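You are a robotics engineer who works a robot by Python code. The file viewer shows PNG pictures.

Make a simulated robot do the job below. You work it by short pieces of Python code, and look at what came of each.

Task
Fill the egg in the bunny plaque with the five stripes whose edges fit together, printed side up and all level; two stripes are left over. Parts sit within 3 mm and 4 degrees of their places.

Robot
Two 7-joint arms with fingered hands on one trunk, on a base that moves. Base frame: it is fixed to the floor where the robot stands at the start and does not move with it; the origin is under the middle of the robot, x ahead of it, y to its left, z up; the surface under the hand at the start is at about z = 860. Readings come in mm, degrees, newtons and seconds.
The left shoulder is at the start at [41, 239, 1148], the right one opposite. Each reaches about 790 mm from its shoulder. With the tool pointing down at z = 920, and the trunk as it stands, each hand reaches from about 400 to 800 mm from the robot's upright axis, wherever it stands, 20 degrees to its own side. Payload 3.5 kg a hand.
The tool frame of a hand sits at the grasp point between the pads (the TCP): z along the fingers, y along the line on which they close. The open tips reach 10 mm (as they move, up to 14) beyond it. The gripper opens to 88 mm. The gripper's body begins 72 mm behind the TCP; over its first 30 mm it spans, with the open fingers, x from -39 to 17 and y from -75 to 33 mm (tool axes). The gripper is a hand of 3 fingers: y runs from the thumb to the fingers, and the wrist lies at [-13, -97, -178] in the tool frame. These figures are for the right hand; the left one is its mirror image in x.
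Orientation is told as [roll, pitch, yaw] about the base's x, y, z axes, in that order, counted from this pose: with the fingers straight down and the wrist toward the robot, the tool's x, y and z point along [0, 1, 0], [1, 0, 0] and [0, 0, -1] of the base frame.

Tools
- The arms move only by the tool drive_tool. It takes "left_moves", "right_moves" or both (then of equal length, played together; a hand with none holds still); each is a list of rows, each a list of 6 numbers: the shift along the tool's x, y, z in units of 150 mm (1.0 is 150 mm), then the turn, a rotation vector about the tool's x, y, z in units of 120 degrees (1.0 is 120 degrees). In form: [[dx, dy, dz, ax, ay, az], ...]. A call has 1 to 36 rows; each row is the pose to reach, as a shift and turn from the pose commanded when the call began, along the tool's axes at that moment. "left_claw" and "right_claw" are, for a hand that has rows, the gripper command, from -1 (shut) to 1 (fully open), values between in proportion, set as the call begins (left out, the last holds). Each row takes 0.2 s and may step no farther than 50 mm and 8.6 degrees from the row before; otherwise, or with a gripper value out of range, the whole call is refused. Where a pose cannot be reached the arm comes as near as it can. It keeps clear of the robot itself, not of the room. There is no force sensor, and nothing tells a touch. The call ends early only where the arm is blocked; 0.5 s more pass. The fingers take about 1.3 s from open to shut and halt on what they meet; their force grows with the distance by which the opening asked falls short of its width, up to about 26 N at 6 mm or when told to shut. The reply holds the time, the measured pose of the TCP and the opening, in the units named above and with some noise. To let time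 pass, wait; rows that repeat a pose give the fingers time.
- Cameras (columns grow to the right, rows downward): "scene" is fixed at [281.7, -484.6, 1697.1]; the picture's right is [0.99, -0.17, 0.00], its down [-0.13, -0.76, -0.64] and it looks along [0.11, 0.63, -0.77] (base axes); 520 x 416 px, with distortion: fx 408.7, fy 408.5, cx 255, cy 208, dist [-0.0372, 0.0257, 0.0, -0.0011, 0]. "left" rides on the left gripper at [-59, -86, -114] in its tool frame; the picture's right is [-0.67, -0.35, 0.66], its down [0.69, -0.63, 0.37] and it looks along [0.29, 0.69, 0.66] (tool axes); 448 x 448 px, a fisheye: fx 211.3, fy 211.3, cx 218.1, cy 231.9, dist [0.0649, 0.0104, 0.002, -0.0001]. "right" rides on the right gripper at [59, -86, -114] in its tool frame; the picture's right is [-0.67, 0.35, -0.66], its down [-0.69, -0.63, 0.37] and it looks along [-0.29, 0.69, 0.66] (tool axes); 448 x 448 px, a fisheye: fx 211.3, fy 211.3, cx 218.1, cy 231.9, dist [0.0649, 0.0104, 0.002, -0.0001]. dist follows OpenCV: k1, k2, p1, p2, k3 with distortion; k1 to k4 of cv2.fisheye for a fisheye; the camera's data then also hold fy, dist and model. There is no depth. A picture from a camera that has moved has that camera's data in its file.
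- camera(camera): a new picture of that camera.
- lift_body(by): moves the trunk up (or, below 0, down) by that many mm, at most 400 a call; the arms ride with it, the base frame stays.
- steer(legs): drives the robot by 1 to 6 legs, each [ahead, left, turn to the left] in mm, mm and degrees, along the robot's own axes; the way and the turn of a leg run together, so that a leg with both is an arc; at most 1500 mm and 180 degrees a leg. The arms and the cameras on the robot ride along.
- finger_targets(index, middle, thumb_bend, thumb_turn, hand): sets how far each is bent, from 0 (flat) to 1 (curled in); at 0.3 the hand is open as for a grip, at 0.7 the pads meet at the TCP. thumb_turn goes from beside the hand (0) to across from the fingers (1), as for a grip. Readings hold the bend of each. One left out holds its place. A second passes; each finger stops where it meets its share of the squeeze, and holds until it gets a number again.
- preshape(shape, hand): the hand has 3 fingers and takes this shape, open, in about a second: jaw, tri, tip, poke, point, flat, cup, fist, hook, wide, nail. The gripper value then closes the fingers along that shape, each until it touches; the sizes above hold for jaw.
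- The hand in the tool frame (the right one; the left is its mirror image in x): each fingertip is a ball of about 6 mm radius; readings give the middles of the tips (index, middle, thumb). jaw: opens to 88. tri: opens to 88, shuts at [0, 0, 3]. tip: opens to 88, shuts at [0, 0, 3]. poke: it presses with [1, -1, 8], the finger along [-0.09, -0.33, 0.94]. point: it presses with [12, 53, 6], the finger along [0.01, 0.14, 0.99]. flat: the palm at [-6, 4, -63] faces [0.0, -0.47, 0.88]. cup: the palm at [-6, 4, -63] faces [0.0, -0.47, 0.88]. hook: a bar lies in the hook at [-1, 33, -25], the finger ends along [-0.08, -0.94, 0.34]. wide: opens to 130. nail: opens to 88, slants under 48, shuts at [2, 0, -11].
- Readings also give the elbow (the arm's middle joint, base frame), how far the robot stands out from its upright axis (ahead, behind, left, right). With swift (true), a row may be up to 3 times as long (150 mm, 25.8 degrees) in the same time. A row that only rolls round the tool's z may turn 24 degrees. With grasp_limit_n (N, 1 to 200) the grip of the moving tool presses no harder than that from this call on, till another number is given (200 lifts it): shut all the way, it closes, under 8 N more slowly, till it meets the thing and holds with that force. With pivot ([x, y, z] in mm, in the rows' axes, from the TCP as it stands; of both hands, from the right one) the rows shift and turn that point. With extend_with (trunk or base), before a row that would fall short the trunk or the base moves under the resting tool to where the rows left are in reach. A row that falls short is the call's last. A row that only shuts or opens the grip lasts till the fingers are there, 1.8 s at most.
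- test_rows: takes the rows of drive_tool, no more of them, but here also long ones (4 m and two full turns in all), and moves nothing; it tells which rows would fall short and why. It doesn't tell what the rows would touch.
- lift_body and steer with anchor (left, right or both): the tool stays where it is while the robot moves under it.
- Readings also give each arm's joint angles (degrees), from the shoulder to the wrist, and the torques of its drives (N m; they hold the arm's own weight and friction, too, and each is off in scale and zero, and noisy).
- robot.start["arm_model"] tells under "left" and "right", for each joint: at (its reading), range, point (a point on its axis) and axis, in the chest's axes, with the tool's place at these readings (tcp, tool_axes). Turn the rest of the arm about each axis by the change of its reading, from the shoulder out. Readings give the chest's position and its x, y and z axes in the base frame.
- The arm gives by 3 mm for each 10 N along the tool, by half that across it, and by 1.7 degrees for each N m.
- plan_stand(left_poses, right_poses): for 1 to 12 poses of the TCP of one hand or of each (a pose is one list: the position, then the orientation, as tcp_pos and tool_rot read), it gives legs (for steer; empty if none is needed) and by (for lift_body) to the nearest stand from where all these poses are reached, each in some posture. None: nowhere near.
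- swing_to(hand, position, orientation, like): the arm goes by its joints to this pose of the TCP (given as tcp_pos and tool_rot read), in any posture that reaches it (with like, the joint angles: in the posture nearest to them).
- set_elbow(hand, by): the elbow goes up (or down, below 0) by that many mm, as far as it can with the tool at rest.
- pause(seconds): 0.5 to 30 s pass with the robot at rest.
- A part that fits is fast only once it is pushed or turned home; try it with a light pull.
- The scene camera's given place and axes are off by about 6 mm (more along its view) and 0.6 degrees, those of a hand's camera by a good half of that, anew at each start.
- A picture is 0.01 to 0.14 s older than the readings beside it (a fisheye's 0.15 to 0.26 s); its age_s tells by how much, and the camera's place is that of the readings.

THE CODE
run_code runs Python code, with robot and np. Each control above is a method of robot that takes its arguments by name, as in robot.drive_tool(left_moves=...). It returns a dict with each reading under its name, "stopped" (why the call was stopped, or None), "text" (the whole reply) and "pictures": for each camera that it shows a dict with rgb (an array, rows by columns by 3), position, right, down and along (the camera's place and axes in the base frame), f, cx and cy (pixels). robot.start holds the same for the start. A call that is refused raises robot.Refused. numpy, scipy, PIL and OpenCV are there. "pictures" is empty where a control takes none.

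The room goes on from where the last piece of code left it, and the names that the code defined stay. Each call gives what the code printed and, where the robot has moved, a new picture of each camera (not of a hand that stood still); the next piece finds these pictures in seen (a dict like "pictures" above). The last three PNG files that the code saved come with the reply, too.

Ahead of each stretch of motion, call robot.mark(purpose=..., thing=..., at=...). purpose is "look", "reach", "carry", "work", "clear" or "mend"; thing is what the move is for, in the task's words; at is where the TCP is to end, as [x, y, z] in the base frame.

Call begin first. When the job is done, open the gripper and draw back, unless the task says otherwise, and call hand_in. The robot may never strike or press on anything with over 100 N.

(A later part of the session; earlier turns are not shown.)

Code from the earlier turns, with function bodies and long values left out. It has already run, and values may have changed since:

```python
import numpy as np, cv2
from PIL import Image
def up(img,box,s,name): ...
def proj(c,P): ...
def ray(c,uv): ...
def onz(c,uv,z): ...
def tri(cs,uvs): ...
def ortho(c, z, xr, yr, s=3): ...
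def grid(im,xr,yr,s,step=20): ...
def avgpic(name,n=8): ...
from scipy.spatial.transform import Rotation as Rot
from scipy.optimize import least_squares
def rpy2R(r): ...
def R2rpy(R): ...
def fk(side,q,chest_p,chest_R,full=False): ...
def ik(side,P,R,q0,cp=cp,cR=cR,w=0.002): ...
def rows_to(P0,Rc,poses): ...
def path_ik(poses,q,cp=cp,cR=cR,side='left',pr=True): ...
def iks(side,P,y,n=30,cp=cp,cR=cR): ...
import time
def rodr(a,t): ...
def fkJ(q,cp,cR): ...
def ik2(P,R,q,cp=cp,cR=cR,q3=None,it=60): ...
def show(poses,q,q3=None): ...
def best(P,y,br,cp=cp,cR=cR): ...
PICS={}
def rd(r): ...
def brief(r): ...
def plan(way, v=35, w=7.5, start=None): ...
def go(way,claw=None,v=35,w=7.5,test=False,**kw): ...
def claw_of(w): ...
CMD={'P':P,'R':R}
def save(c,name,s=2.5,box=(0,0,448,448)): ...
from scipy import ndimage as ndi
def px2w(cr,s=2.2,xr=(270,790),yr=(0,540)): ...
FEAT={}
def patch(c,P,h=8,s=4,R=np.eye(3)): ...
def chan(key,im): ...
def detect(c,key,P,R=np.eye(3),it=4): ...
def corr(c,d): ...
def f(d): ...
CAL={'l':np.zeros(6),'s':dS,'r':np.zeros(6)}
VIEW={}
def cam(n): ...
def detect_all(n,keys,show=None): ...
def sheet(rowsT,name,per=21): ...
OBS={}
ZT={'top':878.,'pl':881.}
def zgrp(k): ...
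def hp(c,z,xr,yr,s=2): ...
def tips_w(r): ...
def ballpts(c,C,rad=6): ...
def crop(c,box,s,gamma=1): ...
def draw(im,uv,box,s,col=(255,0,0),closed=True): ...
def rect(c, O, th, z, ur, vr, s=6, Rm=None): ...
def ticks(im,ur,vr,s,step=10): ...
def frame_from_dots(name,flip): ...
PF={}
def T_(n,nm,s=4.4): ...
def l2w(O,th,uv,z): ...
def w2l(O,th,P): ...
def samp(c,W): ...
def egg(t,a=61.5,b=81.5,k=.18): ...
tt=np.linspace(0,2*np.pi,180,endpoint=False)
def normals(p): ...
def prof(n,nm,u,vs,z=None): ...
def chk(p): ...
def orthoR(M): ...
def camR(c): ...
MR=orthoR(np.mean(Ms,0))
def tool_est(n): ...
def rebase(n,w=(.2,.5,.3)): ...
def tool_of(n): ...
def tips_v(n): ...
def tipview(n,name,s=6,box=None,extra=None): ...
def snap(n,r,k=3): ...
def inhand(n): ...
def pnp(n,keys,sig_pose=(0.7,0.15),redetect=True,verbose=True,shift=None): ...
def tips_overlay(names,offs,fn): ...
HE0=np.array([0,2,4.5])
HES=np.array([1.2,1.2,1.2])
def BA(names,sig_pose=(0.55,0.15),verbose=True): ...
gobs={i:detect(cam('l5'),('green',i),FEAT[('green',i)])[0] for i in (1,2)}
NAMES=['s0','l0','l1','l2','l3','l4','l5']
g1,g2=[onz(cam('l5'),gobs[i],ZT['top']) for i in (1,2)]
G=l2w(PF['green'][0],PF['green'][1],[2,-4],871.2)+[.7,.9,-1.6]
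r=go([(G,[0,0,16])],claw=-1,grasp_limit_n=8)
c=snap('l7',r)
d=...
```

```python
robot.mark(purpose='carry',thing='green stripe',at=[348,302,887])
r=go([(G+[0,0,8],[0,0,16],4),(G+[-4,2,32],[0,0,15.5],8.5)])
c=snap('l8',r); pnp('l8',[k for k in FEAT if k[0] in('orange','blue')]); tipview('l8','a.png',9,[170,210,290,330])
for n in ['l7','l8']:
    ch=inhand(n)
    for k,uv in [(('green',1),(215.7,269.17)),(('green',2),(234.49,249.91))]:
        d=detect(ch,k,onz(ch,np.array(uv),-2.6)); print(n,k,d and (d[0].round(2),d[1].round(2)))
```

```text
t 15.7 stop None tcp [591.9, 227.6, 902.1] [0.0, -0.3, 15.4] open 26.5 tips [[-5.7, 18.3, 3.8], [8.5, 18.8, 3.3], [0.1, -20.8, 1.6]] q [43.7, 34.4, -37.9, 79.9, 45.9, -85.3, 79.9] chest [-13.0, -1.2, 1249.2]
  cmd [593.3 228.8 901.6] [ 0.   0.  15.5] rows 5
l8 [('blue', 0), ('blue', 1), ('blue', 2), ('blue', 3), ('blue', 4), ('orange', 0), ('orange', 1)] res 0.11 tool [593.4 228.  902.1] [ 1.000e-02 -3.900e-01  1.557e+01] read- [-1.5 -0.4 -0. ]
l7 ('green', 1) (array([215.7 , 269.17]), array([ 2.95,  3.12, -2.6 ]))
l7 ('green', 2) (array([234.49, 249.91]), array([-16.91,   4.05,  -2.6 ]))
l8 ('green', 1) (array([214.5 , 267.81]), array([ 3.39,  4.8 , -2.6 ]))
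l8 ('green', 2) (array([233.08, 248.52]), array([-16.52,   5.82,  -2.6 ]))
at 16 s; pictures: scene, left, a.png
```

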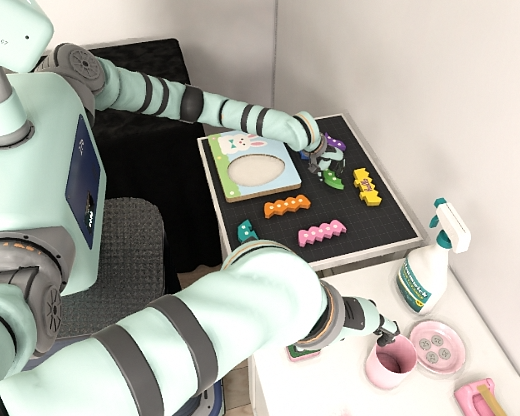

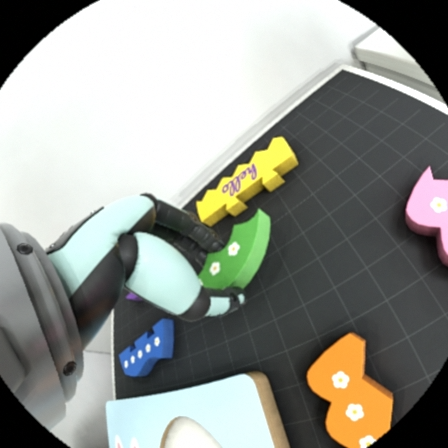

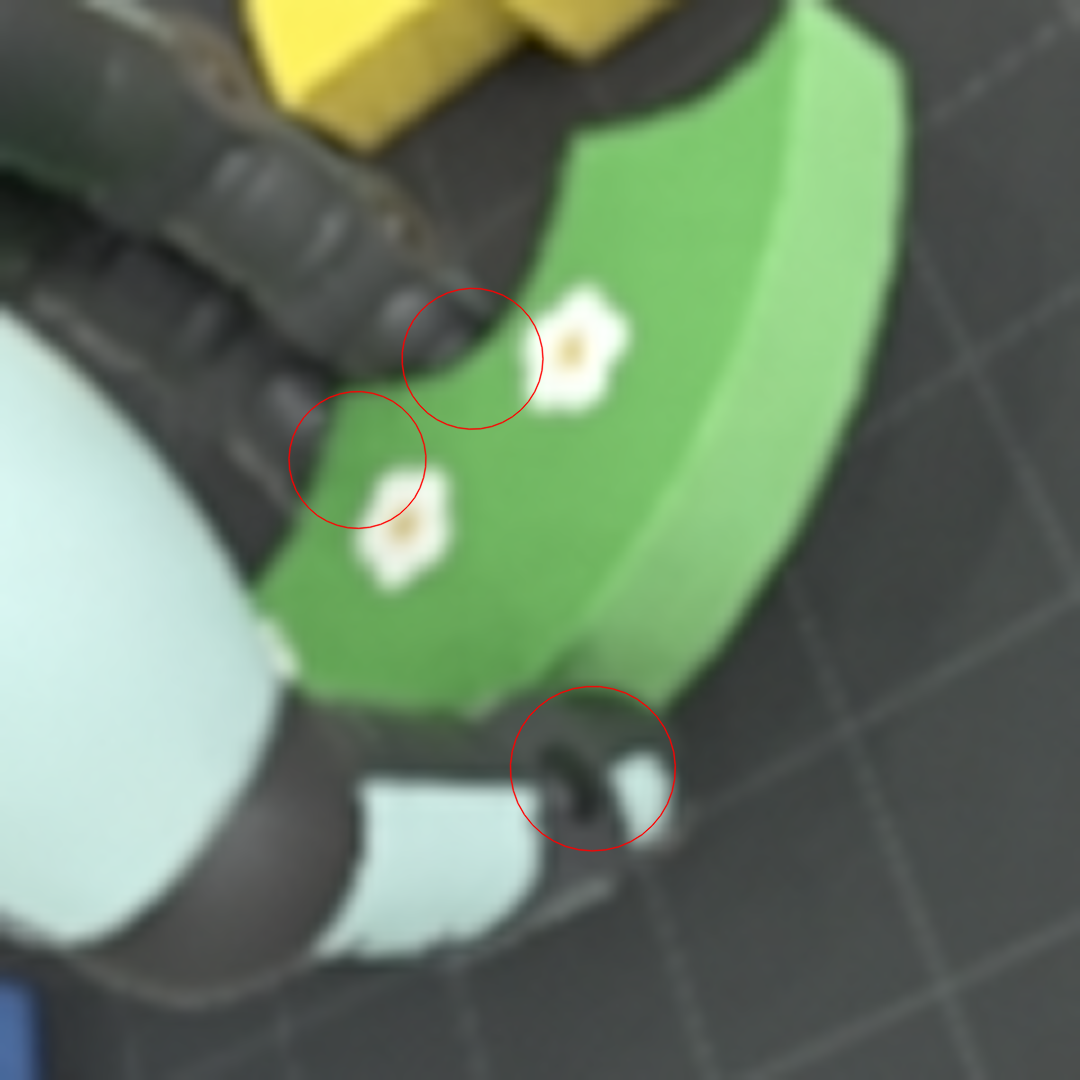

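```python
def lin(x): return (np.clip(x,0,255)/255.)**2.2
def sampl(c,W):
    if 'lin' not in c or c.get('lin_id') is not c['rgb']:
        c['lin']=lin(c['rgb']).astype(np.float32); c['lin_id']=c['rgb']
    uv=proj(c,W).astype(np.float32); H,Wd=c['rgb'].shape[:2]
    ok=(uv[...,0]>2)&(uv[...,1]>2)&(uv[...,0]<Wd-3)&(uv[...,1]<H-3)
    if c['model']=='fisheye': ok&=np.hypot(uv[...,0]-c['cx'],uv[...,1]-c['cy'])<243
    return cv2.remap(c['lin'],uv[...,0],uv[...,1],cv2.INTER_CUBIC),ok,uv
def edge_search(c,X,N,rng_px=3.,wch=(1,1,1),signed=None):
    # X,N: 3D points and in-plane unit normals; returns offset in mm, strength, ok, px per mm
    e=1e-2; T=np.cross(N,c.get('nz',np.array([0,0,1.])))
    dn=(proj(c,X+e*N)-proj(c,X))/e; dt=(proj(c,X+e*T)-proj(c,X))/e
    sc=np.abs(dn[:,0]*dt[:,1]-dn[:,1]*dt[:,0])/np.linalg.norm(dt,axis=1)
    d=np.arange(-rng_px-2,rng_px+2.01,.2)
    acc=0; okk=True
    for o in (-.7,0,.7):
        im,ok,uv=sampl(c,X[:,None]+(d[None,:]/sc[:,None])[...,None]*N[:,None]+(o/np.linalg.norm(dt,axis=1))[:,None,None]*T[:,None]); acc=acc+im/3; okk=okk&ok.all(1)
    g=ndi.gaussian_filter1d(acc,2.,axis=1,order=1)*np.array(wch)*5
    m=np.linalg.norm(g,axis=-1) if signed is None else np.maximum(0,signed*g.sum(-1))
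    mm=m*(np.abs(d)<=rng_px)*np.exp(-(d/(1.6*rng_px))**2); j=np.clip(mm.argmax(1),4,len(d)-5); I=np.arange(len(X))
    w=np.maximum(0,m-.6*m[I,j][:,None])*(np.abs(d[None]-d[j][:,None])<1.7)
    off=(w*d).sum(1)/np.maximum(w.sum(1),1e-9)
    okk=okk&(np.abs(d[j])<rng_px-.1)
    inner=acc[I,np.clip(j-10,0,len(d)-1)]; outer=acc[I,np.clip(j+10,0,len(d)-1)]
    return off/sc,m[I,j],okk,sc,inner,outer
def eggp(t,p): return np.stack([p[0]*np.cos(t)*(1-p[2]*np.sin(t)+p[3]*np.sin(t)**2),p[1]*np.sin(t)],-1)
def rim_obs(n,EO,ETH,ep,rng=2.5):
    c=cam(n); pe=eggp(tt,ep); ne=normals(pe); X=l2w(EO,ETH,pe,ZT['pl']); N=l2w(EO,ETH,pe+ne,ZT['pl'])-X
    off,st,ok,sc,inn,out=edge_search(c,X,N,rng,(1,1,0.3),signed=1)
    d=X-c['position']; slope=(d*N).sum(1)/-d[:,2]
    return X+off[:,None]*N,off,st,ok,sc,slope
EO=np.array([410.,308.])+np.array([-1.7,0])+(FEAT[('pl','nose')][:2]-[379.3,424.3]); ep=np.array([62.3,82.5,.18,0]); ETH=6.
def egg_dist(uv,ep):
    t=np.arctan2(uv[:,1]/ep[1],uv[:,0]/ep[0])
    for i in range(6):
        p=eggp(t,ep); d=(eggp(t+1e-4,ep)-p)/1e-4; t=t+((uv-p)*d).sum(1)/(d*d).sum(1)
    p=eggp(t,ep); d=(eggp(t+1e-4,ep)-p); nn=np.c_[d[:,1],-d[:,0]]; nn/=np.linalg.norm(nn,axis=1,keepdims=True)
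    return ((uv-p)*nn).sum(1)
for it in range(3):
    Ps=[]; src=[]
    for n in ['l1','l2','l3','l5','l8']:
        P,off,st,ok,sc,slope=rim_obs(n,EO,ETH,ep); m=ok&(st>.08)&(slope*6*sc>.6); Ps.append(P[m]); src+= [(n,i) for i in np.where(m)[0]]
    Ps=np.vstack(Ps)
    s=least_squares(lambda x: egg_dist(w2l(x[:2],x[2],Ps),x[3:]),np.r_[EO,ETH,ep],loss='soft_l1',f_scale=.3); EO,ETH,ep=s.x[:2],s.x[2],s.x[3:]
    print(s.x.round(3),len(Ps),np.std(s.fun).round(2))
for n in ['l1','l2','l3','l5','l8']:
    print(n,[(int(i),round(float(e),1)) for (m,i),e in zip(src,s.fun) if m==n][::6])
```

```text
[ 4.10897e+02  3.10068e+02  6.12400e+00  6.19930e+01  8.22200e+01
  1.59000e-01 -2.00000e-03] 284 0.19
[ 4.10897e+02  3.10066e+02  6.12600e+00  6.19900e+01  8.22150e+01
  1.59000e-01 -2.00000e-03] 282 0.19
[ 4.10896e+02  3.10066e+02  6.12400e+00  6.19910e+01  8.22150e+01
  1.59000e-01 -2.00000e-03] 282 0.19
l1 [(0, 0.1), (6, 0.0), (12, 0.1), (18, 0.1), (24, 0.1), (30, 0.1), (36, 0.1), (42, -0.2), (48, -0.4), (54, 0.1), (60, -0.0), (66, 0.5), (72, 0.1), (78, -0.1), (84, -0.1), (90, 0.1), (96, -0.1), (102, -0.1), (108, 0.1), (114, -0.0), (120, -0.0), (126, 0.1), (132, -0.0), (138, -0.1), (144, 0.1), (150, -0.1), (156, -0.1), (162, 0.1), (168, -0.1), (174, -0.0)]
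l2 [(49, 0.1), (55, -0.2), (61, -0.4), (67, -0.5), (73, -0.6), (79, -0.7)]
l3 [(49, 0.2), (55, 0.1), (61, 0.0), (67, 0.0)]
l5 [(49, 0.2), (55, 0.1), (61, 0.1), (67, 0.3), (73, 0.2)]
l8 [(48, -0.0), (54, 0.1), (60, -0.0), (66, 0.2)]
at 16 s; pictures: none, as the robot has not moved
```

```python
from matplotlib.path import Path as MPath
print('mpl ok')
```

```text
Traceback (most recent call last):
  File "code32", line 2, in <module>
    from matplotlib.path import Path as MPath
ModuleNotFoundError: No module named 'matplotlib'
at 16 s; pictures: none, as the robot has not moved
```

```python
def dens(pts,step=.5):
    out=[]
    for a,b in zip(pts[:-1],pts[1:]):
        n=max(1,int(np.ceil(np.linalg.norm(b-a)/step))); out.append(a+(b-a)*np.arange(n)[:,None]/n)
    return np.vstack(out+[pts[-1:]])
UU=np.arange(-72,72.01,.5)
def scal(c,A): return np.c_[UU,c-A*np.abs(np.sin(np.pi*UU/30))]
def zig(c,A,u0):
    u=u0+12*np.arange(-7,7); return dens(np.c_[u,c+A*(-1.)**np.arange(-7,7)])
def dove(c,h,wb,wt,u1,u2):
    p=[(-72,c)]
    for u in (u1,u2): p+=[(u-wb/2,c),(u-wt/2,c+h),(u+wt/2,c+h),(u+wb/2,c)]
    return dens(np.array(p+[(72,c)],float))
def wave(c,A,L,u0): return np.c_[UU,c+A*np.cos(2*np.pi*(UU-u0)/L)]
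def eggin(g,v):
    t=np.linspace(-np.pi/2,1.5*np.pi,900,endpoint=False); p=eggp(t,ep); return p-g*normals(p)-[0,v]
SH={'green':dict(v=-61,g=1,top=('scal',[15.8,9])),
 'pink':dict(v=-33,g=1,bot=('scal',[-10.5,9]),top=('zig',[17,5,6])),
 'yellow':dict(v=3,g=1,bot=('zig',[-19,5,6]),top=('dove',[15.3,9,12.5,17,-30.3,15.7])),
 'blue':dict(v=36,g=1,bot=('dove',[-19,9,14,19,-30,16]),top=('wave',[16.7,4.5,68,18])),
 'purple':dict(v=61,g=1,bot=('wave',[-9,4.5,68,18]))}
CF={'scal':scal,'zig':zig,'dove':dove,'wave':wave}
def clipc(C,g,v):
    d=egg_dist(C+[0,v],ep)+g; i=np.where(d<0)[0]; a,b=i[0],i[-1]
    pa=C[a]+(C[a-1]-C[a])*d[a]/(d[a]-d[a-1]); pb=C[b]+(C[b+1]-C[b])*d[b]/(d[b]-d[b+1])
    return np.vstack([pa,C[a:b+1],pb])
def outline(sh):
    g,v=sh['g'],sh['v']; E=eggin(g,v); ang=lambda p: np.mod(np.arctan2(p[...,1]+v,p[...,0])+np.pi/2+1e-9,2*np.pi); aE=ang(E)
    B=clipc(CF[sh['bot'][0]](*sh['bot'][1]),g,v) if 'bot' in sh else None
    T=clipc(CF[sh['top'][0]](*sh['top'][1]),g,v)[::-1] if 'top' in sh else None
    if B is None: P=[E[aE<ang(T[0])],T,E[aE>ang(T[-1])]]
    elif T is None: P=[B,E[(aE>ang(B[-1]))&(aE<ang(B[0]))]]
    else: P=[B,E[(aE>ang(B[-1]))&(aE<ang(T[0]))],T,E[(aE>ang(T[-1]))&(aE<ang(B[0]))]]
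    P=np.vstack(P); keep=np.linalg.norm(P-np.roll(P,1,0),axis=1)>1e-3
    return P[keep]
def sdist(P,Q):
    A=P; B=np.roll(P,-1,0); D=B-A; t=np.clip(((Q[:,None]-A)*D).sum(-1)/(D*D).sum(-1),0,1); V=Q[:,None]-(A+t[...,None]*D); d=np.linalg.norm(V,axis=-1).min(1)
    return np.where(inside(P,Q),-d,d)
def inside(P,Q):
    A=P; B=np.roll(P,-1,0); y=Q[:,1:2]; x=Q[:,:1]
    cr=((A[:,1]>y)!=(B[:,1]>y))&(x<(B[:,0]-A[:,0])*(y-A[:,1])/(B[:,1]-A[:,1]+1e-12)+A[:,0]); return cr.sum(1)%2==1
def samples(P,step=1.5,cg=1.6):
    Pc=np.vstack([P,P[:1]]); s=np.r_[0,np.cumsum(np.linalg.norm(np.diff(Pc,axis=0),axis=1))]; L=s[-1]
    at=lambda q: np.c_[np.interp(q%L,s,Pc[:,0]),np.interp(q%L,s,Pc[:,1])]
    q=np.arange(0,L,step); a,b,c=at(q-cg),at(q),at(q+cg); d1=b-a; d2=c-b
    ok=(d1*d2).sum(1)/np.linalg.norm(d1,axis=1)/np.linalg.norm(d2,axis=1)>np.cos(np.radians(14))
    d=c-a; n=np.c_[d[:,1],-d[:,0]]; n/=np.linalg.norm(n,axis=1,keepdims=True)
    return b[ok],n[ok]
HT=14.8
def poseRT(O,th,z):
    t=np.radians(th); return np.array([[np.sin(t),np.cos(t),0],[-np.cos(t),np.sin(t),0],[0,0,1]]),np.r_[O[:2],z]
HUE={'green':(85,135),'pink':(290,350),'yellow':(42,70),'blue':(205,235),'purple':(255,295)}
def iscol(nm,l):
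    h=cv2.cvtColor((np.clip(l,0,1)**(1/2.2)).astype(np.float32)[None],cv2.COLOR_RGB2HSV)[0]
    return (h[:,0]>HUE[nm][0])&(h[:,0]<HUE[nm][1])&(h[:,1]>(.1 if nm=='pink' else .22))&(h[:,2]>.25)
def piece_obs(c,nm,R,t,rng=2.5,bottom=True,P=None,mask=None):
    P=outline(SH[nm]) if P is None else P; p,n=samples(P); c['nz']=R[:,2]; cl=R.T@(c['position']-t); out=[]
    v=cl[:2]-p; slope=(v*n).sum(1)/cl[2]
    for z in ([0,-HT] if bottom else [0]):
        X=np.c_[p,np.full(len(p),z)]@R.T+t; N=np.c_[n,np.zeros(len(p))]@R.T
        off,st,ok,sc,inn,ou=edge_search(c,X,N,rng)
        side=slope*HT*sc
        ok&=iscol(nm,inn)&(st>.012)
        if z==0: ok&=(side<-.3)|(side>4); ok&=np.where(side<0,~iscol(nm,ou)|(st>.05),True)
        else:
            ok&=side>4
            for f in (.15,.3,.5,.75,1): ok&=~inside(P[::2],p+n*1.5/sc[:,None]+v/(cl[2]+HT)*HT*f)
            ok&=~iscol(nm,ou)
        Xo=X+off[:,None]*N; uv=proj(c,Xo)
        if mask is not None: ok&=~mask(uv)
        out.append((uv[ok],np.full(ok.sum(),z),p[ok],n[ok],sc[ok]))
    c['nz']=np.array([0,0,1.])
    return [np.concatenate(x) for x in zip(*out)]
def to_local(c,uv,z,R,t):
    d=ray(c,uv)@R; o=R.T@(c['position']-t); return (o+d*((z-o[2])/d[:,2])[:,None])[:,:2]
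def getp(sh): return np.r_[sh['v'],sh['g'],sh['bot'][1] if 'bot' in sh else [],sh['top'][1] if 'top' in sh else []]
def setp(sh,x):
    s=dict(v=x[0],g=x[1]); i=2
    for k in('bot','top'):
        if k in sh: m=len(sh[k][1]); s[k]=(sh[k][0],list(x[i:i+m])); i+=m
    return s
def fit_shape(nm,views,free_pose=False,its=3,gsig=.5):
    # views: list of (camera, R, t)
    dp=np.zeros(3); x0=getp(SH[nm]); x0[1]=1.
    for it in range(its):
        Q=[];W=[]
        for c,R,t in views:
            uv,z,p,n,sc=piece_obs(c,nm,R,t,2.5); Q.append(to_local(c,uv,z,R,t)); W.append(np.minimum(sc,1.2)*np.where(z==0,1,.6))
        cnt=[len(q) for q in Q]; Q=np.vstack(Q); W=np.concatenate(W)
        def f(x):
            q=Q
            if free_pose: a=np.radians(x[-1]); q=(Q-[x[-2],0])@np.array([[np.cos(a),-np.sin(a)],[np.sin(a),np.cos(a)]])
            xs=x[:-2] if free_pose else x
            sg=np.full(len(xs),3.); sg[1]=gsig
            return np.r_[sdist(outline(setp(SH[nm],xs))[::1],q)*W/.2,(xs-x0)/sg]
        s=least_squares(f,np.r_[getp(SH[nm]),0,0] if free_pose else getp(SH[nm]),loss='cauchy',f_scale=1.5,max_nfev=10,diff_step=None)
        SH[nm]=setp(SH[nm],s.x[:-2] if free_pose else s.x)
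        if free_pose:
            a=s.x[-1]; views=[(c,R@Rot.from_euler('z',a,degrees=True).as_matrix(),t+R[:,0]*s.x[-2]) for c,R,t in views]
    print(nm,cnt,'med',np.median(np.abs(s.fun[:len(Q)]*.2)).round(2),getp(SH[nm]).round(2))
    return views
t0=time.time()
PF0g=frame_from_dots('green',0)
def V(nm,names,pf=None):
    pf=pf or PF[nm]; return [(cam(n),*poseRT(pf[0],pf[1],ZT['top'])) for n in names]
fit_shape('green',V('green',['l2','l3','l1'],PF0g)); print(time.time()-t0)
PF['yellow']=(np.array([692.,206.])+FEAT[('green',1)][:2]-[595.5,229.1]+[.5,0],180.,0)
vy=fit_shape('yellow',V('yellow',['l2','l3','l5','l8']),True)
R,t=vy[0][1:]; PF['yellow']=(t[:2],np.degrees(np.arctan2(R[1,1],R[0,1])),0); print(PF['yellow'])
fit_shape('pink',V('pink',['l0','l1','s0'])); fit_shape('blue',V('blue',['l0','l1','s0'])); fit_shape('purple',V('purple',['l0','l1','s0']))
print(time.time()-t0)
def assembly(fn,s=6.5):
    im=np.full((int(180*s),int(140*s),3),255,np.uint8)
    tp=lambda p: np.round(np.c_[(p[:,0]+70)*s,(90-p[:,1])*s]*8).astype(np.int32)
    cv2.polylines(im,[tp(eggp(tt,ep))],True,(0,0,0),1,cv2.LINE_AA,3)
    for nm,col in zip(SH,[(0,160,0),(255,0,150),(200,160,0),(0,0,255),(140,0,200)]): cv2.polylines(im,[tp(outline(SH[nm])+[0,SH[nm]['v']])],True,col,1,cv2.LINE_AA,3)
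    Image.fromarray(im).save(fn)
assembly('a.png')
```

```text
green [196, 147, 190] med 0.15 [-6.249e+01 -4.000e-02  1.522e+01  8.490e+00]
3.889906167984009
Traceback (most recent call last):
  File "code33", line 97, in fit_shape
    s=least_squares(f,np.r_[getp(SH[nm]),0,0] if free_pose else getp(SH[nm]),loss='cauchy',f_scale=1.5,max_nfev=10,diff_step=None)
  File "code33", line 96, in f
    return np.r_[sdist(outline(setp(SH[nm],xs))[::1],q)*W/.2,(xs-x0)/sg]
                       ~~~~~~~^^^^^^^^^^^^^^^^^
  File "code33", line 31, in outline
    T=clipc(CF[sh['top'][0]](*sh['top'][1]),g,v)[::-1] if 'top' in sh else None
      ~~~~~^^^^^^^^^^^^^^^^^^^^^^^^^^^^^^^^^^^^^
  File "code33", line 26, in clipc
    pa=C[a]+(C[a-1]-C[a])*d[a]/(d[a]-d[a-1]); pb=C[b]+(C[b+1]-C[b])*d[b]/(d[b]-d[b+1])
                                                       ~^^^^^
IndexError: index 433 is out of bounds for axis 0 with size 433
at 16 s; pictures: none, as the robot has not moved
```

```python
def clipc(C,g,v):
    d=egg_dist(C+[0,v],ep)+g; m=np.argmin(np.abs(C[:,0])); a=b=m
    while a>1 and d[a-1]<0: a-=1
    while b<len(C)-2 and d[b+1]<0: b+=1
    pa=C[a]+(C[a-1]-C[a])*d[a]/(d[a]-d[a-1]); pb=C[b]+(C[b+1]-C[b])*d[b]/(d[b]-d[b+1])
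    return np.vstack([pa,C[a:b+1],pb])
np.set_printoptions(suppress=True,linewidth=200)
print(SH['yellow'])
SH['yellow']=dict(v=1,g=.5,bot=('zig',[-19,5,6]),top=('dove',[15.3,9,12.5,17,-30.3,15.7]))
def overlay(c,nm,R,t,s=6,obs=True,pad=8,mask=None):
    P=outline(SH[nm]); X=lambda z: np.c_[P,np.full(len(P),z)]@R.T+t
    uv=np.vstack([proj(c,X(0)),proj(c,X(-HT))]); H,W=c['rgb'].shape[:2]
    box=np.r_[np.maximum(uv.min(0)-pad,0),np.minimum(uv.max(0)+pad,[W,H])].astype(int); im=crop(c,box,s,.85)
    draw(im,proj(c,X(0)),box,s,(255,0,0)); draw(im,proj(c,X(-HT)),box,s,(0,255,255))
    if obs:
        for q in piece_obs(c,nm,R,t,mask=mask)[0]: cv2.circle(im,tuple(np.round((q-box[:2]+.5)*s-.5).astype(int)),2,(0,0,255),-1)
    return im
def tile(ims,fn,per=2):
    H=max(i.shape[0] for i in ims); W=max(i.shape[1] for i in ims); ims=[np.pad(i,((0,H-i.shape[0]),(0,W-i.shape[1]),(0,0))) for i in ims]
    while len(ims)%per: ims.append(ims[0]*0)
    Image.fromarray(np.vstack([np.hstack(ims[i:i+per]) for i in range(0,len(ims),per)])).save(fn)
tile([overlay(c,'yellow',R,t,5) for c,R,t in V('yellow',['l2','l3'])]+[overlay(c,'green',R,t,5) for c,R,t in V('green',['l2','l3'],PF0g)],'a.png')
```

```text
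{'v': 3, 'g': 1, 'bot': ('zig', [-19, 5, 6]), 'top': ('dove', [15.3, 9, 12.5, 17, -30.3, 15.7])}
at 16 s; pictures: a.png
```

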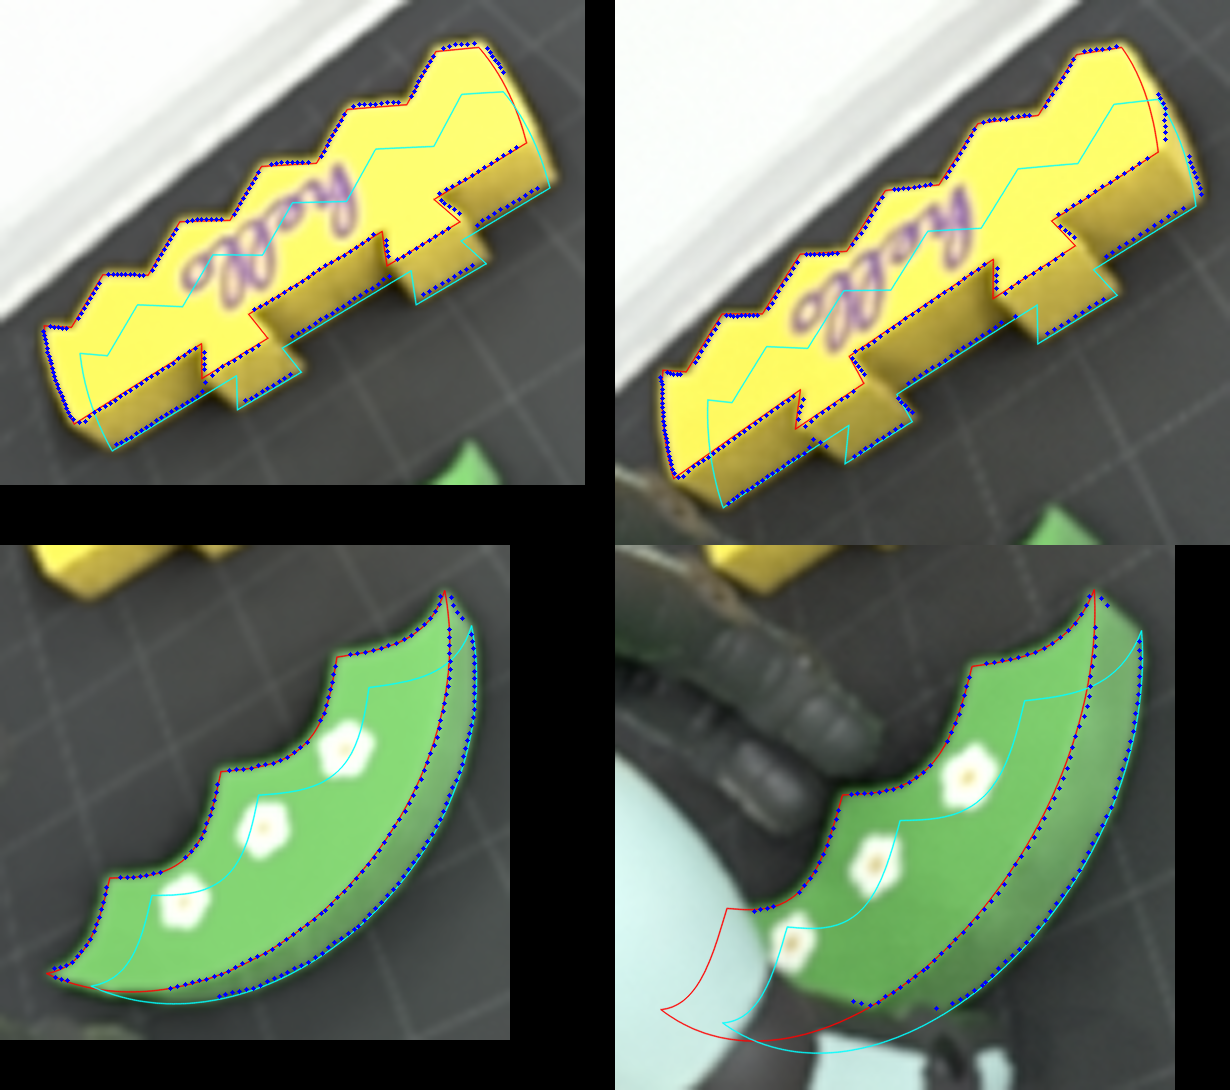

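```python
HT=14.2
fit_shape('green',V('green',['l2','l3'],PF0g),gsig=2)
vy=fit_shape('yellow',V('yellow',['l2','l3','l5','l8']),True,gsig=2)
R,t=vy[0][1:]; PF['yellow']=(t[:2],np.degrees(np.arctan2(R[1,1],R[0,1])),0); print(PF['yellow'])
for nm,vs in [('green',V('green',['l2','l3'],PF0g)),('yellow',vy)]:
    for c,R,t in vs:
        uv,z,p,n,sc=piece_obs(c,nm,R,t); P=outline(SH[nm]); m=z<0
        print(nm,[(h,np.median(sdist(P,to_local(c,uv[m],np.full(m.sum(),-h),R,t))).round(2)) for h in (13.5,14,14.5,15)],np.median(sdist(P,to_local(c,uv[~m],z[~m],R,t))).round(2))
fit_shape('pink',V('pink',['l0','l1','s0'])); fit_shape('blue',V('blue',['l0','l1','s0'])); fit_shape('purple',V('purple',['l0','l1','s0']))
def assembly(fn,s=6.5):
    im=np.full((int(180*s),int(140*s),3),255,np.uint8)
    tp=lambda p: np.round(np.c_[(p[:,0]+70)*s,(90-p[:,1])*s]*8).astype(np.int32)
    cv2.polylines(im,[tp(eggp(tt,ep))],True,(0,0,0),1,cv2.LINE_AA,3)
    for nm,col in zip(SH,[(0,160,0),(255,0,150),(200,160,0),(0,0,255),(140,0,200)]): cv2.polylines(im,[tp(outline(SH[nm])+[0,SH[nm]['v']])],True,col,1,cv2.LINE_AA,3)
    Image.fromarray(im).save(fn)
assembly('a.png')
```

```text
green [195, 146] med 0.11 [-62.68  -0.29  15.24   8.5 ]
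yellow [284, 291, 277, 279] med 0.15 [  0.41   0.13 -18.31   5.2    6.26  15.5    9.1   11.5   17.45 -29.98  15.97]
(array([696.02302815, 206.58035781]), np.float64(-179.4409478827635), 0)
green [(13.5, np.float64(0.08)), (14, np.float64(-0.12)), (14.5, np.float64(-0.31)), (15, np.float64(-0.52))] 0.04
green [(13.5, np.float64(0.28)), (14, np.float64(-0.03)), (14.5, np.float64(-0.34)), (15, np.float64(-0.61))] 0.02
yellow [(13.5, np.float64(-0.26)), (14, np.float64(-0.71)), (14.5, np.float64(-1.15)), (15, np.float64(-1.61))] 0.31
yellow [(13.5, np.float64(0.37)), (14, np.float64(-0.17)), (14.5, np.float64(-0.72)), (15, np.float64(-1.26))] 0.1
yellow [(13.5, np.float64(0.71)), (14, np.float64(0.23)), (14.5, np.float64(-0.23)), (15, np.float64(-0.7))] -0.2
yellow [(13.5, np.float64(0.3)), (14, np.float64(-0.2)), (14.5, np.float64(-0.69)), (15, np.float64(-1.19))] -0.03
pink [241, 155, 98] med 0.11 [-36.18   0.25 -10.04   8.73  16.51   4.95   6.18]
blue [178, 235, 97] med 0.09 [ 32.25   1.69 -19.05   8.78  12.91  17.93 -30.87  15.35  16.82   4.84  68.8   16.66]
purple [111, 155, 39] med 0.17 [59.85  0.7  -7.28  5.02 69.58 16.12]
at 16 s; pictures: a.png
```

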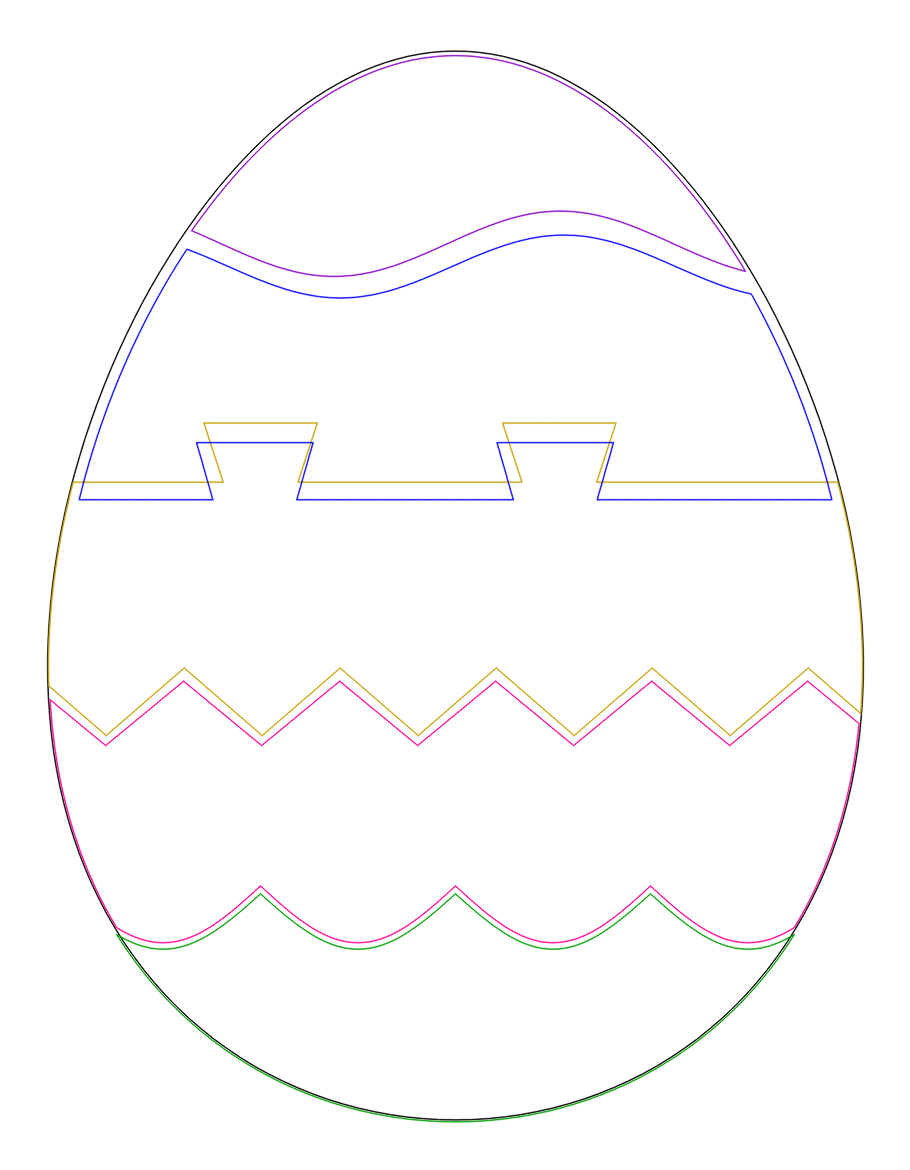

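```python
HT=14.0
DOTS={'green':[-20,0,20],'purple':[-20,0],'blue':[-40,-20,0,20,40],'pink':[-40,-20,0,20,40],'yellow':[]}
def handmask(c):
    # thumb and palm, from the picture: pale mint or outside the piece; simple polygon
    return None
THUMB=np.array([[120,232],[160,240],[185,262],[202,284],[228,286],[245,288],[250,305],[232,316],[205,322],[180,322],[120,290]],np.float32)
def thumbmask(uv,grow=2): return np.array([cv2.pointPolygonTest(THUMB,(float(a),float(b)),True)>-grow for a,b in uv])
def fit_pose(c,nm,R,t,dof=6,its=4,mask=None,prior=(3,6),verbose=True,rngs=(5,3.5,2.5,2.5),dots=True,ret=False):
    P=outline(SH[nm]); R0_,t0_=R.copy(),t.copy()
    for it in range(its):
        uv,z,p,n,sc=piece_obs(c,nm,R,t,rngs[min(it,len(rngs)-1)],P=P,mask=mask)
        du=[];dl=[]
        for u in (DOTS[nm] if dots else []):
            d=detect(c,(nm,1),t+R[:,0]*u,R)
            if d and 64<d[2]<92 and np.linalg.norm(d[1]-t-R[:,0]*u)<4 and (mask is None or not mask(d[0][None],7)[0]): du.append(d[0]); dl.append([u,0,0])
        def app(x):
            x=x if dof==6 else np.array([x[0],x[1],0,0,0,x[2]])
            return R@Rot.from_rotvec(np.radians(x[3:])).as_matrix(),t+R@x[:3]
        def f(x):
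            Rn,tn=app(x); q=to_local(c,uv,z,Rn,tn); e=((q-p)*n).sum(1)*sc/.35
            ed=(proj(c,np.array(dl)@Rn.T+tn)-du).ravel()/.1 if du else []
            return np.r_[e,ed,(tn-t0_)/prior[0],np.degrees(Rot.from_matrix(Rn@R0_.T).as_rotvec())/prior[1]]
        s=least_squares(f,np.zeros(6 if dof==6 else 3),loss='cauchy',f_scale=2. if it<2 else 1.2); R,t=app(s.x)
    sd=np.sqrt(np.diag(np.linalg.inv(s.jac.T@s.jac)))
    if verbose: print(nm,'n',len(uv),'dots',len(du),'med px',np.median(np.abs(s.fun[:len(uv)]*.35)).round(2),'sd',sd.round(2))
    return R,t
RH0=np.array([[-1.,0,0],[0,1,0],[0,0,-1]])   # piece axes in the tool frame for an upright grip
def showih(R,t,base=None):
    base=RH0 if base is None else base
    print('  in hand t',t.round(2),'tilt about u,v,z',np.degrees(Rot.from_matrix(base.T@R).as_rotvec()).round(2))
IH={}
ims=[]
for n in ['l7','l8']:
    ch=inhand(n); IH[n]=fit_pose(ch,'green',RH0@Rot.from_euler('z',2.7,degrees=True).as_matrix(),np.array([3,3.5,-2.6]),mask=thumbmask); showih(*IH[n]); ims.append(overlay(ch,'green',*IH[n],5,mask=thumbmask))
tile(ims,'a.png')
```

```text
green n 119 dots 2 med px 0.1 sd [0.09 0.19 0.24 0.33 0.42 0.4 ]
  in hand t [ 3.06  3.29 -2.34] tilt about u,v,z [ 0.31 -0.12  2.52]
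green n 118 dots 2 med px 0.19 sd [0.14 0.27 0.3  0.39 0.56 0.61]
  in hand t [ 3.23  4.41 -3.29] tilt about u,v,z [-2.92 -1.99  1.33]
at 16 s; pictures: a.png
```

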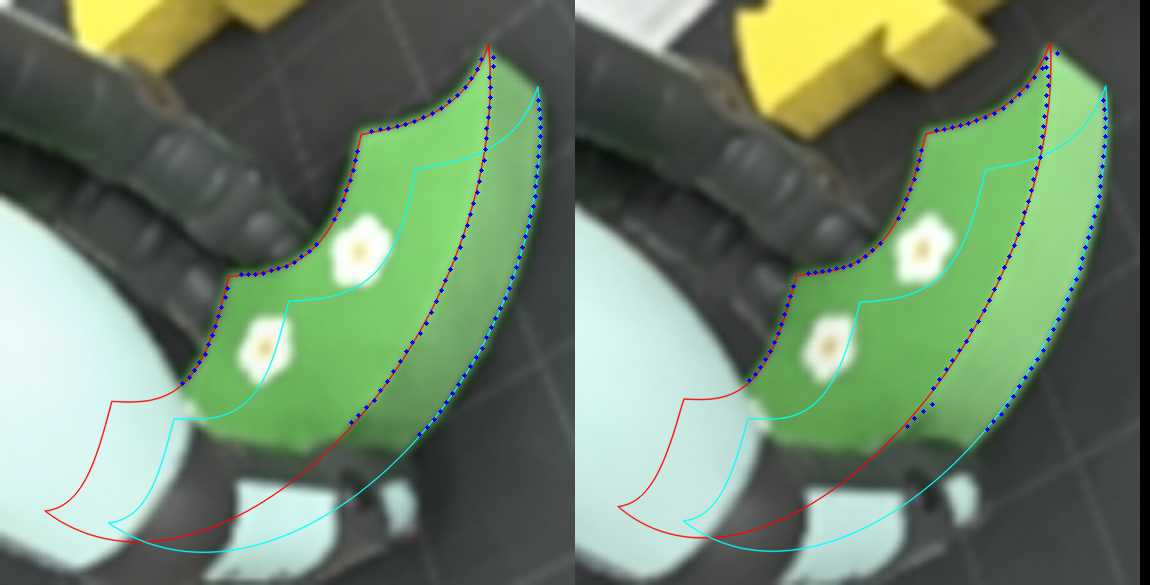

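```python
ZT['top']=ZT['top']; ZFLOOR=ZT['pl']-6
def tool_for(ih,u,v,lift,dth=0,tilt=(0,0)):
    Rp,tp=poseRT(l2w(EO,ETH,[u,v],0),ETH+dth,ZT['pl']-6+HT+lift); Rp=Rp@Rot.from_euler('xy',tilt,degrees=True).as_matrix()
    Rt=Rp@ih[0].T; return tp-Rt@ih[1],Rt
Pt,Rt=tool_for(IH['l8'],0,-60.5,11,tilt=(-1.5,0)); print(Pt,R2rpy(Rt))
mid=np.array([390,291,908.])
way=[(mid,Rt,36),(Pt,Rt,22)]
go(way,test=True)
```

```text
[346.68658936 300.14867249 894.36112763] [ 1.98691287 -1.39325571  4.74758422]
9 every row is in reach
left fingertips at the last pose, as now bent (base frame): [[363.0, 297.0, 892.0], [362.0, 310.0, 892.0], [324.0, 298.0, 892.0]]
at 16 s; pictures: scene
```

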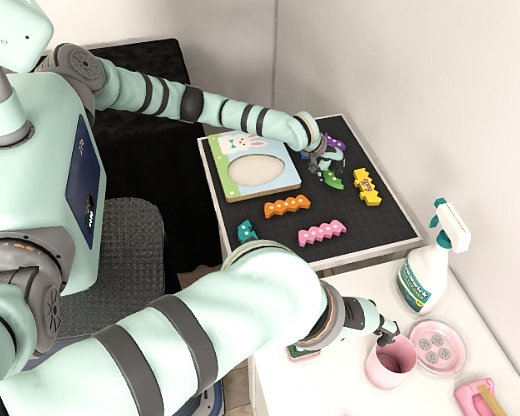

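```python
def plan(way,v=35,w=7.5,start=None,ease=True):
    Pa,Ra=start or (CMD['P'],CMD['R']); segs=[]; T=[0]
    for it in way:
        P=np.array(it[0],float); R=rpy2R(it[1]) if np.ndim(it[1])==1 else it[1]
        vv=it[2] if len(it)>2 else v
        rv=Rot.from_matrix(R@Ra.T).as_rotvec()
        n=max(1e-3,np.linalg.norm(P-Pa)/vv,np.degrees(np.linalg.norm(rv))/w)
        segs.append((Pa,Ra,P-Pa,rv)); T.append(T[-1]+n); Pa,Ra=P,R
    L=T[-1]
    if L<=.3: ss=[L]
    else:
        tail=[.45,.1] if L>1 else [.2*L]
        if not ease: tail=[]
        body=L-sum(tail); n=int(np.ceil(body-1e-6)); st=[body/n]*n+tail
        if ease and L>3: n=int(np.ceil(body-.5-1e-6)); st=[.5]+[(body-.5)/n]*n+tail
        ss=np.cumsum(st)
    poses=[]
    for s in ss:
        i=min(len(segs)-1,max(0,np.searchsorted(T,s-1e-9)-1)); f=min(1,(s-T[i])/(T[i+1]-T[i])); P0_,R0_,dP,rv=segs[i]
        poses.append((P0_+dP*f,Rot.from_rotvec(rv*f).as_matrix()@R0_))
    return poses
r=go(way)
c=snap('l9',r); save(PICS['l9'],'a.png')
ch=inhand('l9'); IH['l9']=fit_pose(ch,'green',*IH['l8'],mask=thumbmask); showih(*IH['l9'])
```

```text
t 18.1 stop None tcp [344.0, 299.3, 893.7] [1.9, -1.3, 4.9] open 25.9 tips [[-4.1, 18.2, 4.0], [10.0, 17.8, 2.7], [-0.2, -20.6, 2.5]] q [0.8, 63.6, -29.5, 133.1, 38.6, -81.7, 85.7] chest [-15.5, 1.0, 1249.4]
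  cmd [346.7 300.1 894.4] [ 2.  -1.4  4.7] rows 10
green n 110 dots 2 med px 0.23 sd [0.14 0.35 0.43 0.47 0.74 0.72]
  in hand t [ 3.26  4.37 -3.16] tilt about u,v,z [0.11 0.67 1.96]
at 18 s; pictures: scene, left, a.png
```

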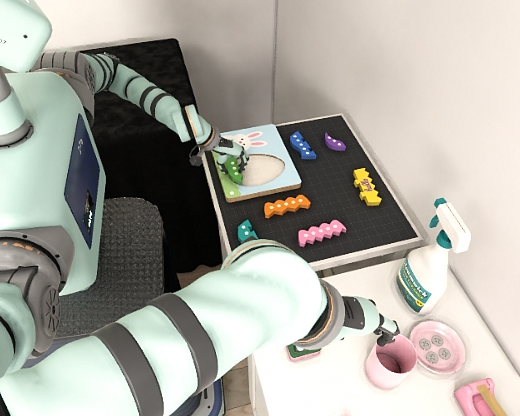

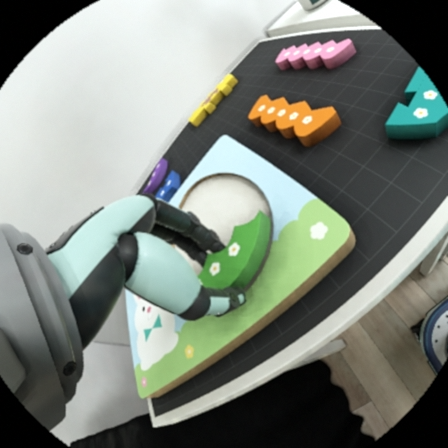

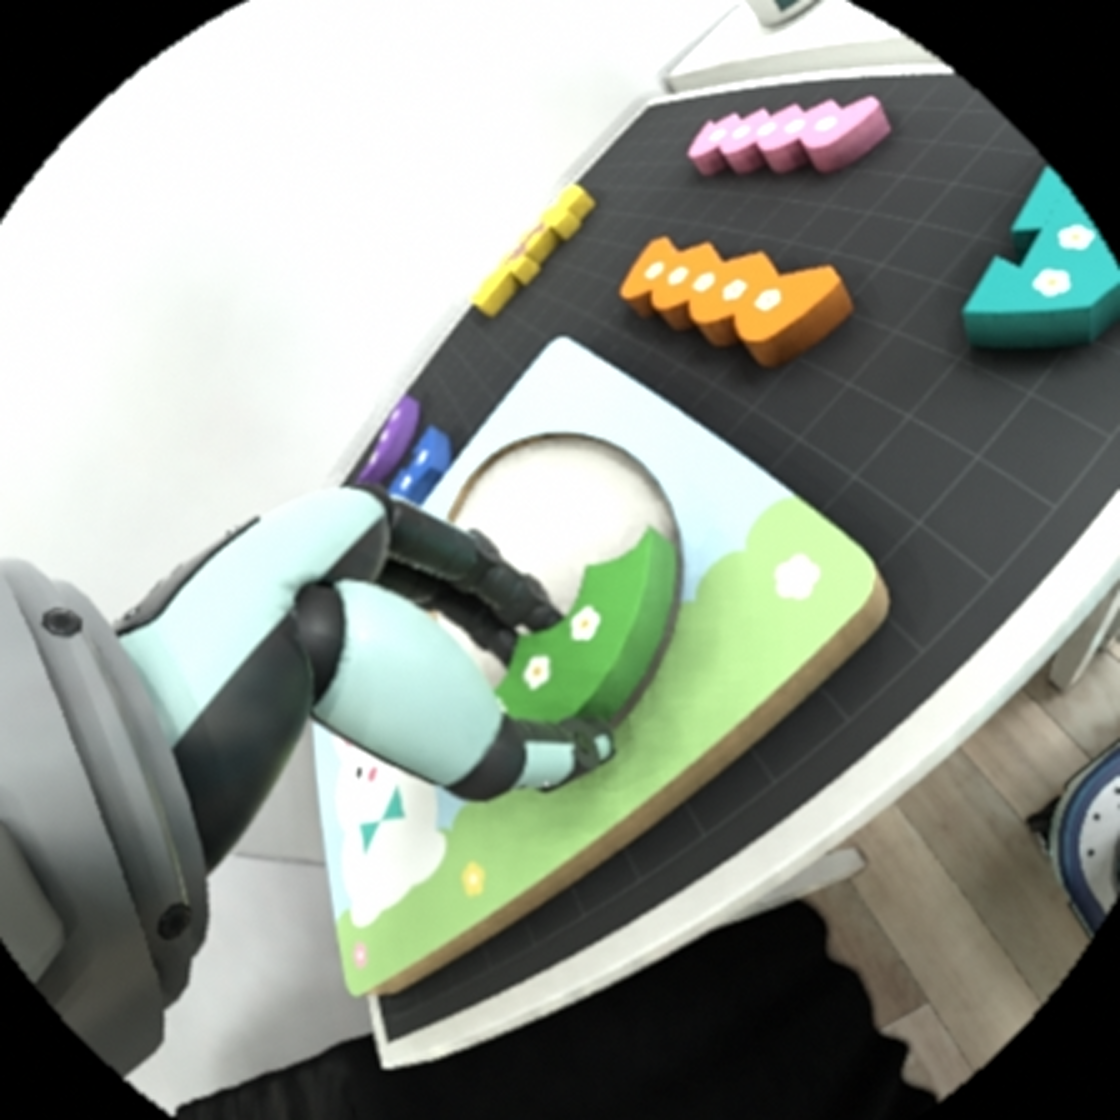

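```python
PLF={k:w2l(EO,ETH,FEAT[k]) for k in FEAT if k[0]=='pl'}; print({k[1]:v.round(1) for k,v in PLF.items()})
ur=(-200,100); vr=(-125,125)
Image.fromarray(ticks(rect(cam('l0'),EO,ETH,ZT['pl'],ur,vr,3.5),ur,vr,3.5,20)).save('a.png')
tile([overlay(inhand('l9'),'green',*IH['l9'],7,mask=thumbmask),overlay(inhand('l9'),'green',*IH['l8'],7,mask=thumbmask)],'b.png')
```

```text
{'eyeL': array([-130.6,   -8.1]), 'eyeR': array([-107.5,   -8.1]), 'nose': array([-119.1,  -16.4]), 'fY': array([-70.9, -91. ]), 'fP': array([-157. ,  -89.3]), 'fW': array([ 69.2, -86.8])}
at 18 s; pictures: a.png, b.png
```

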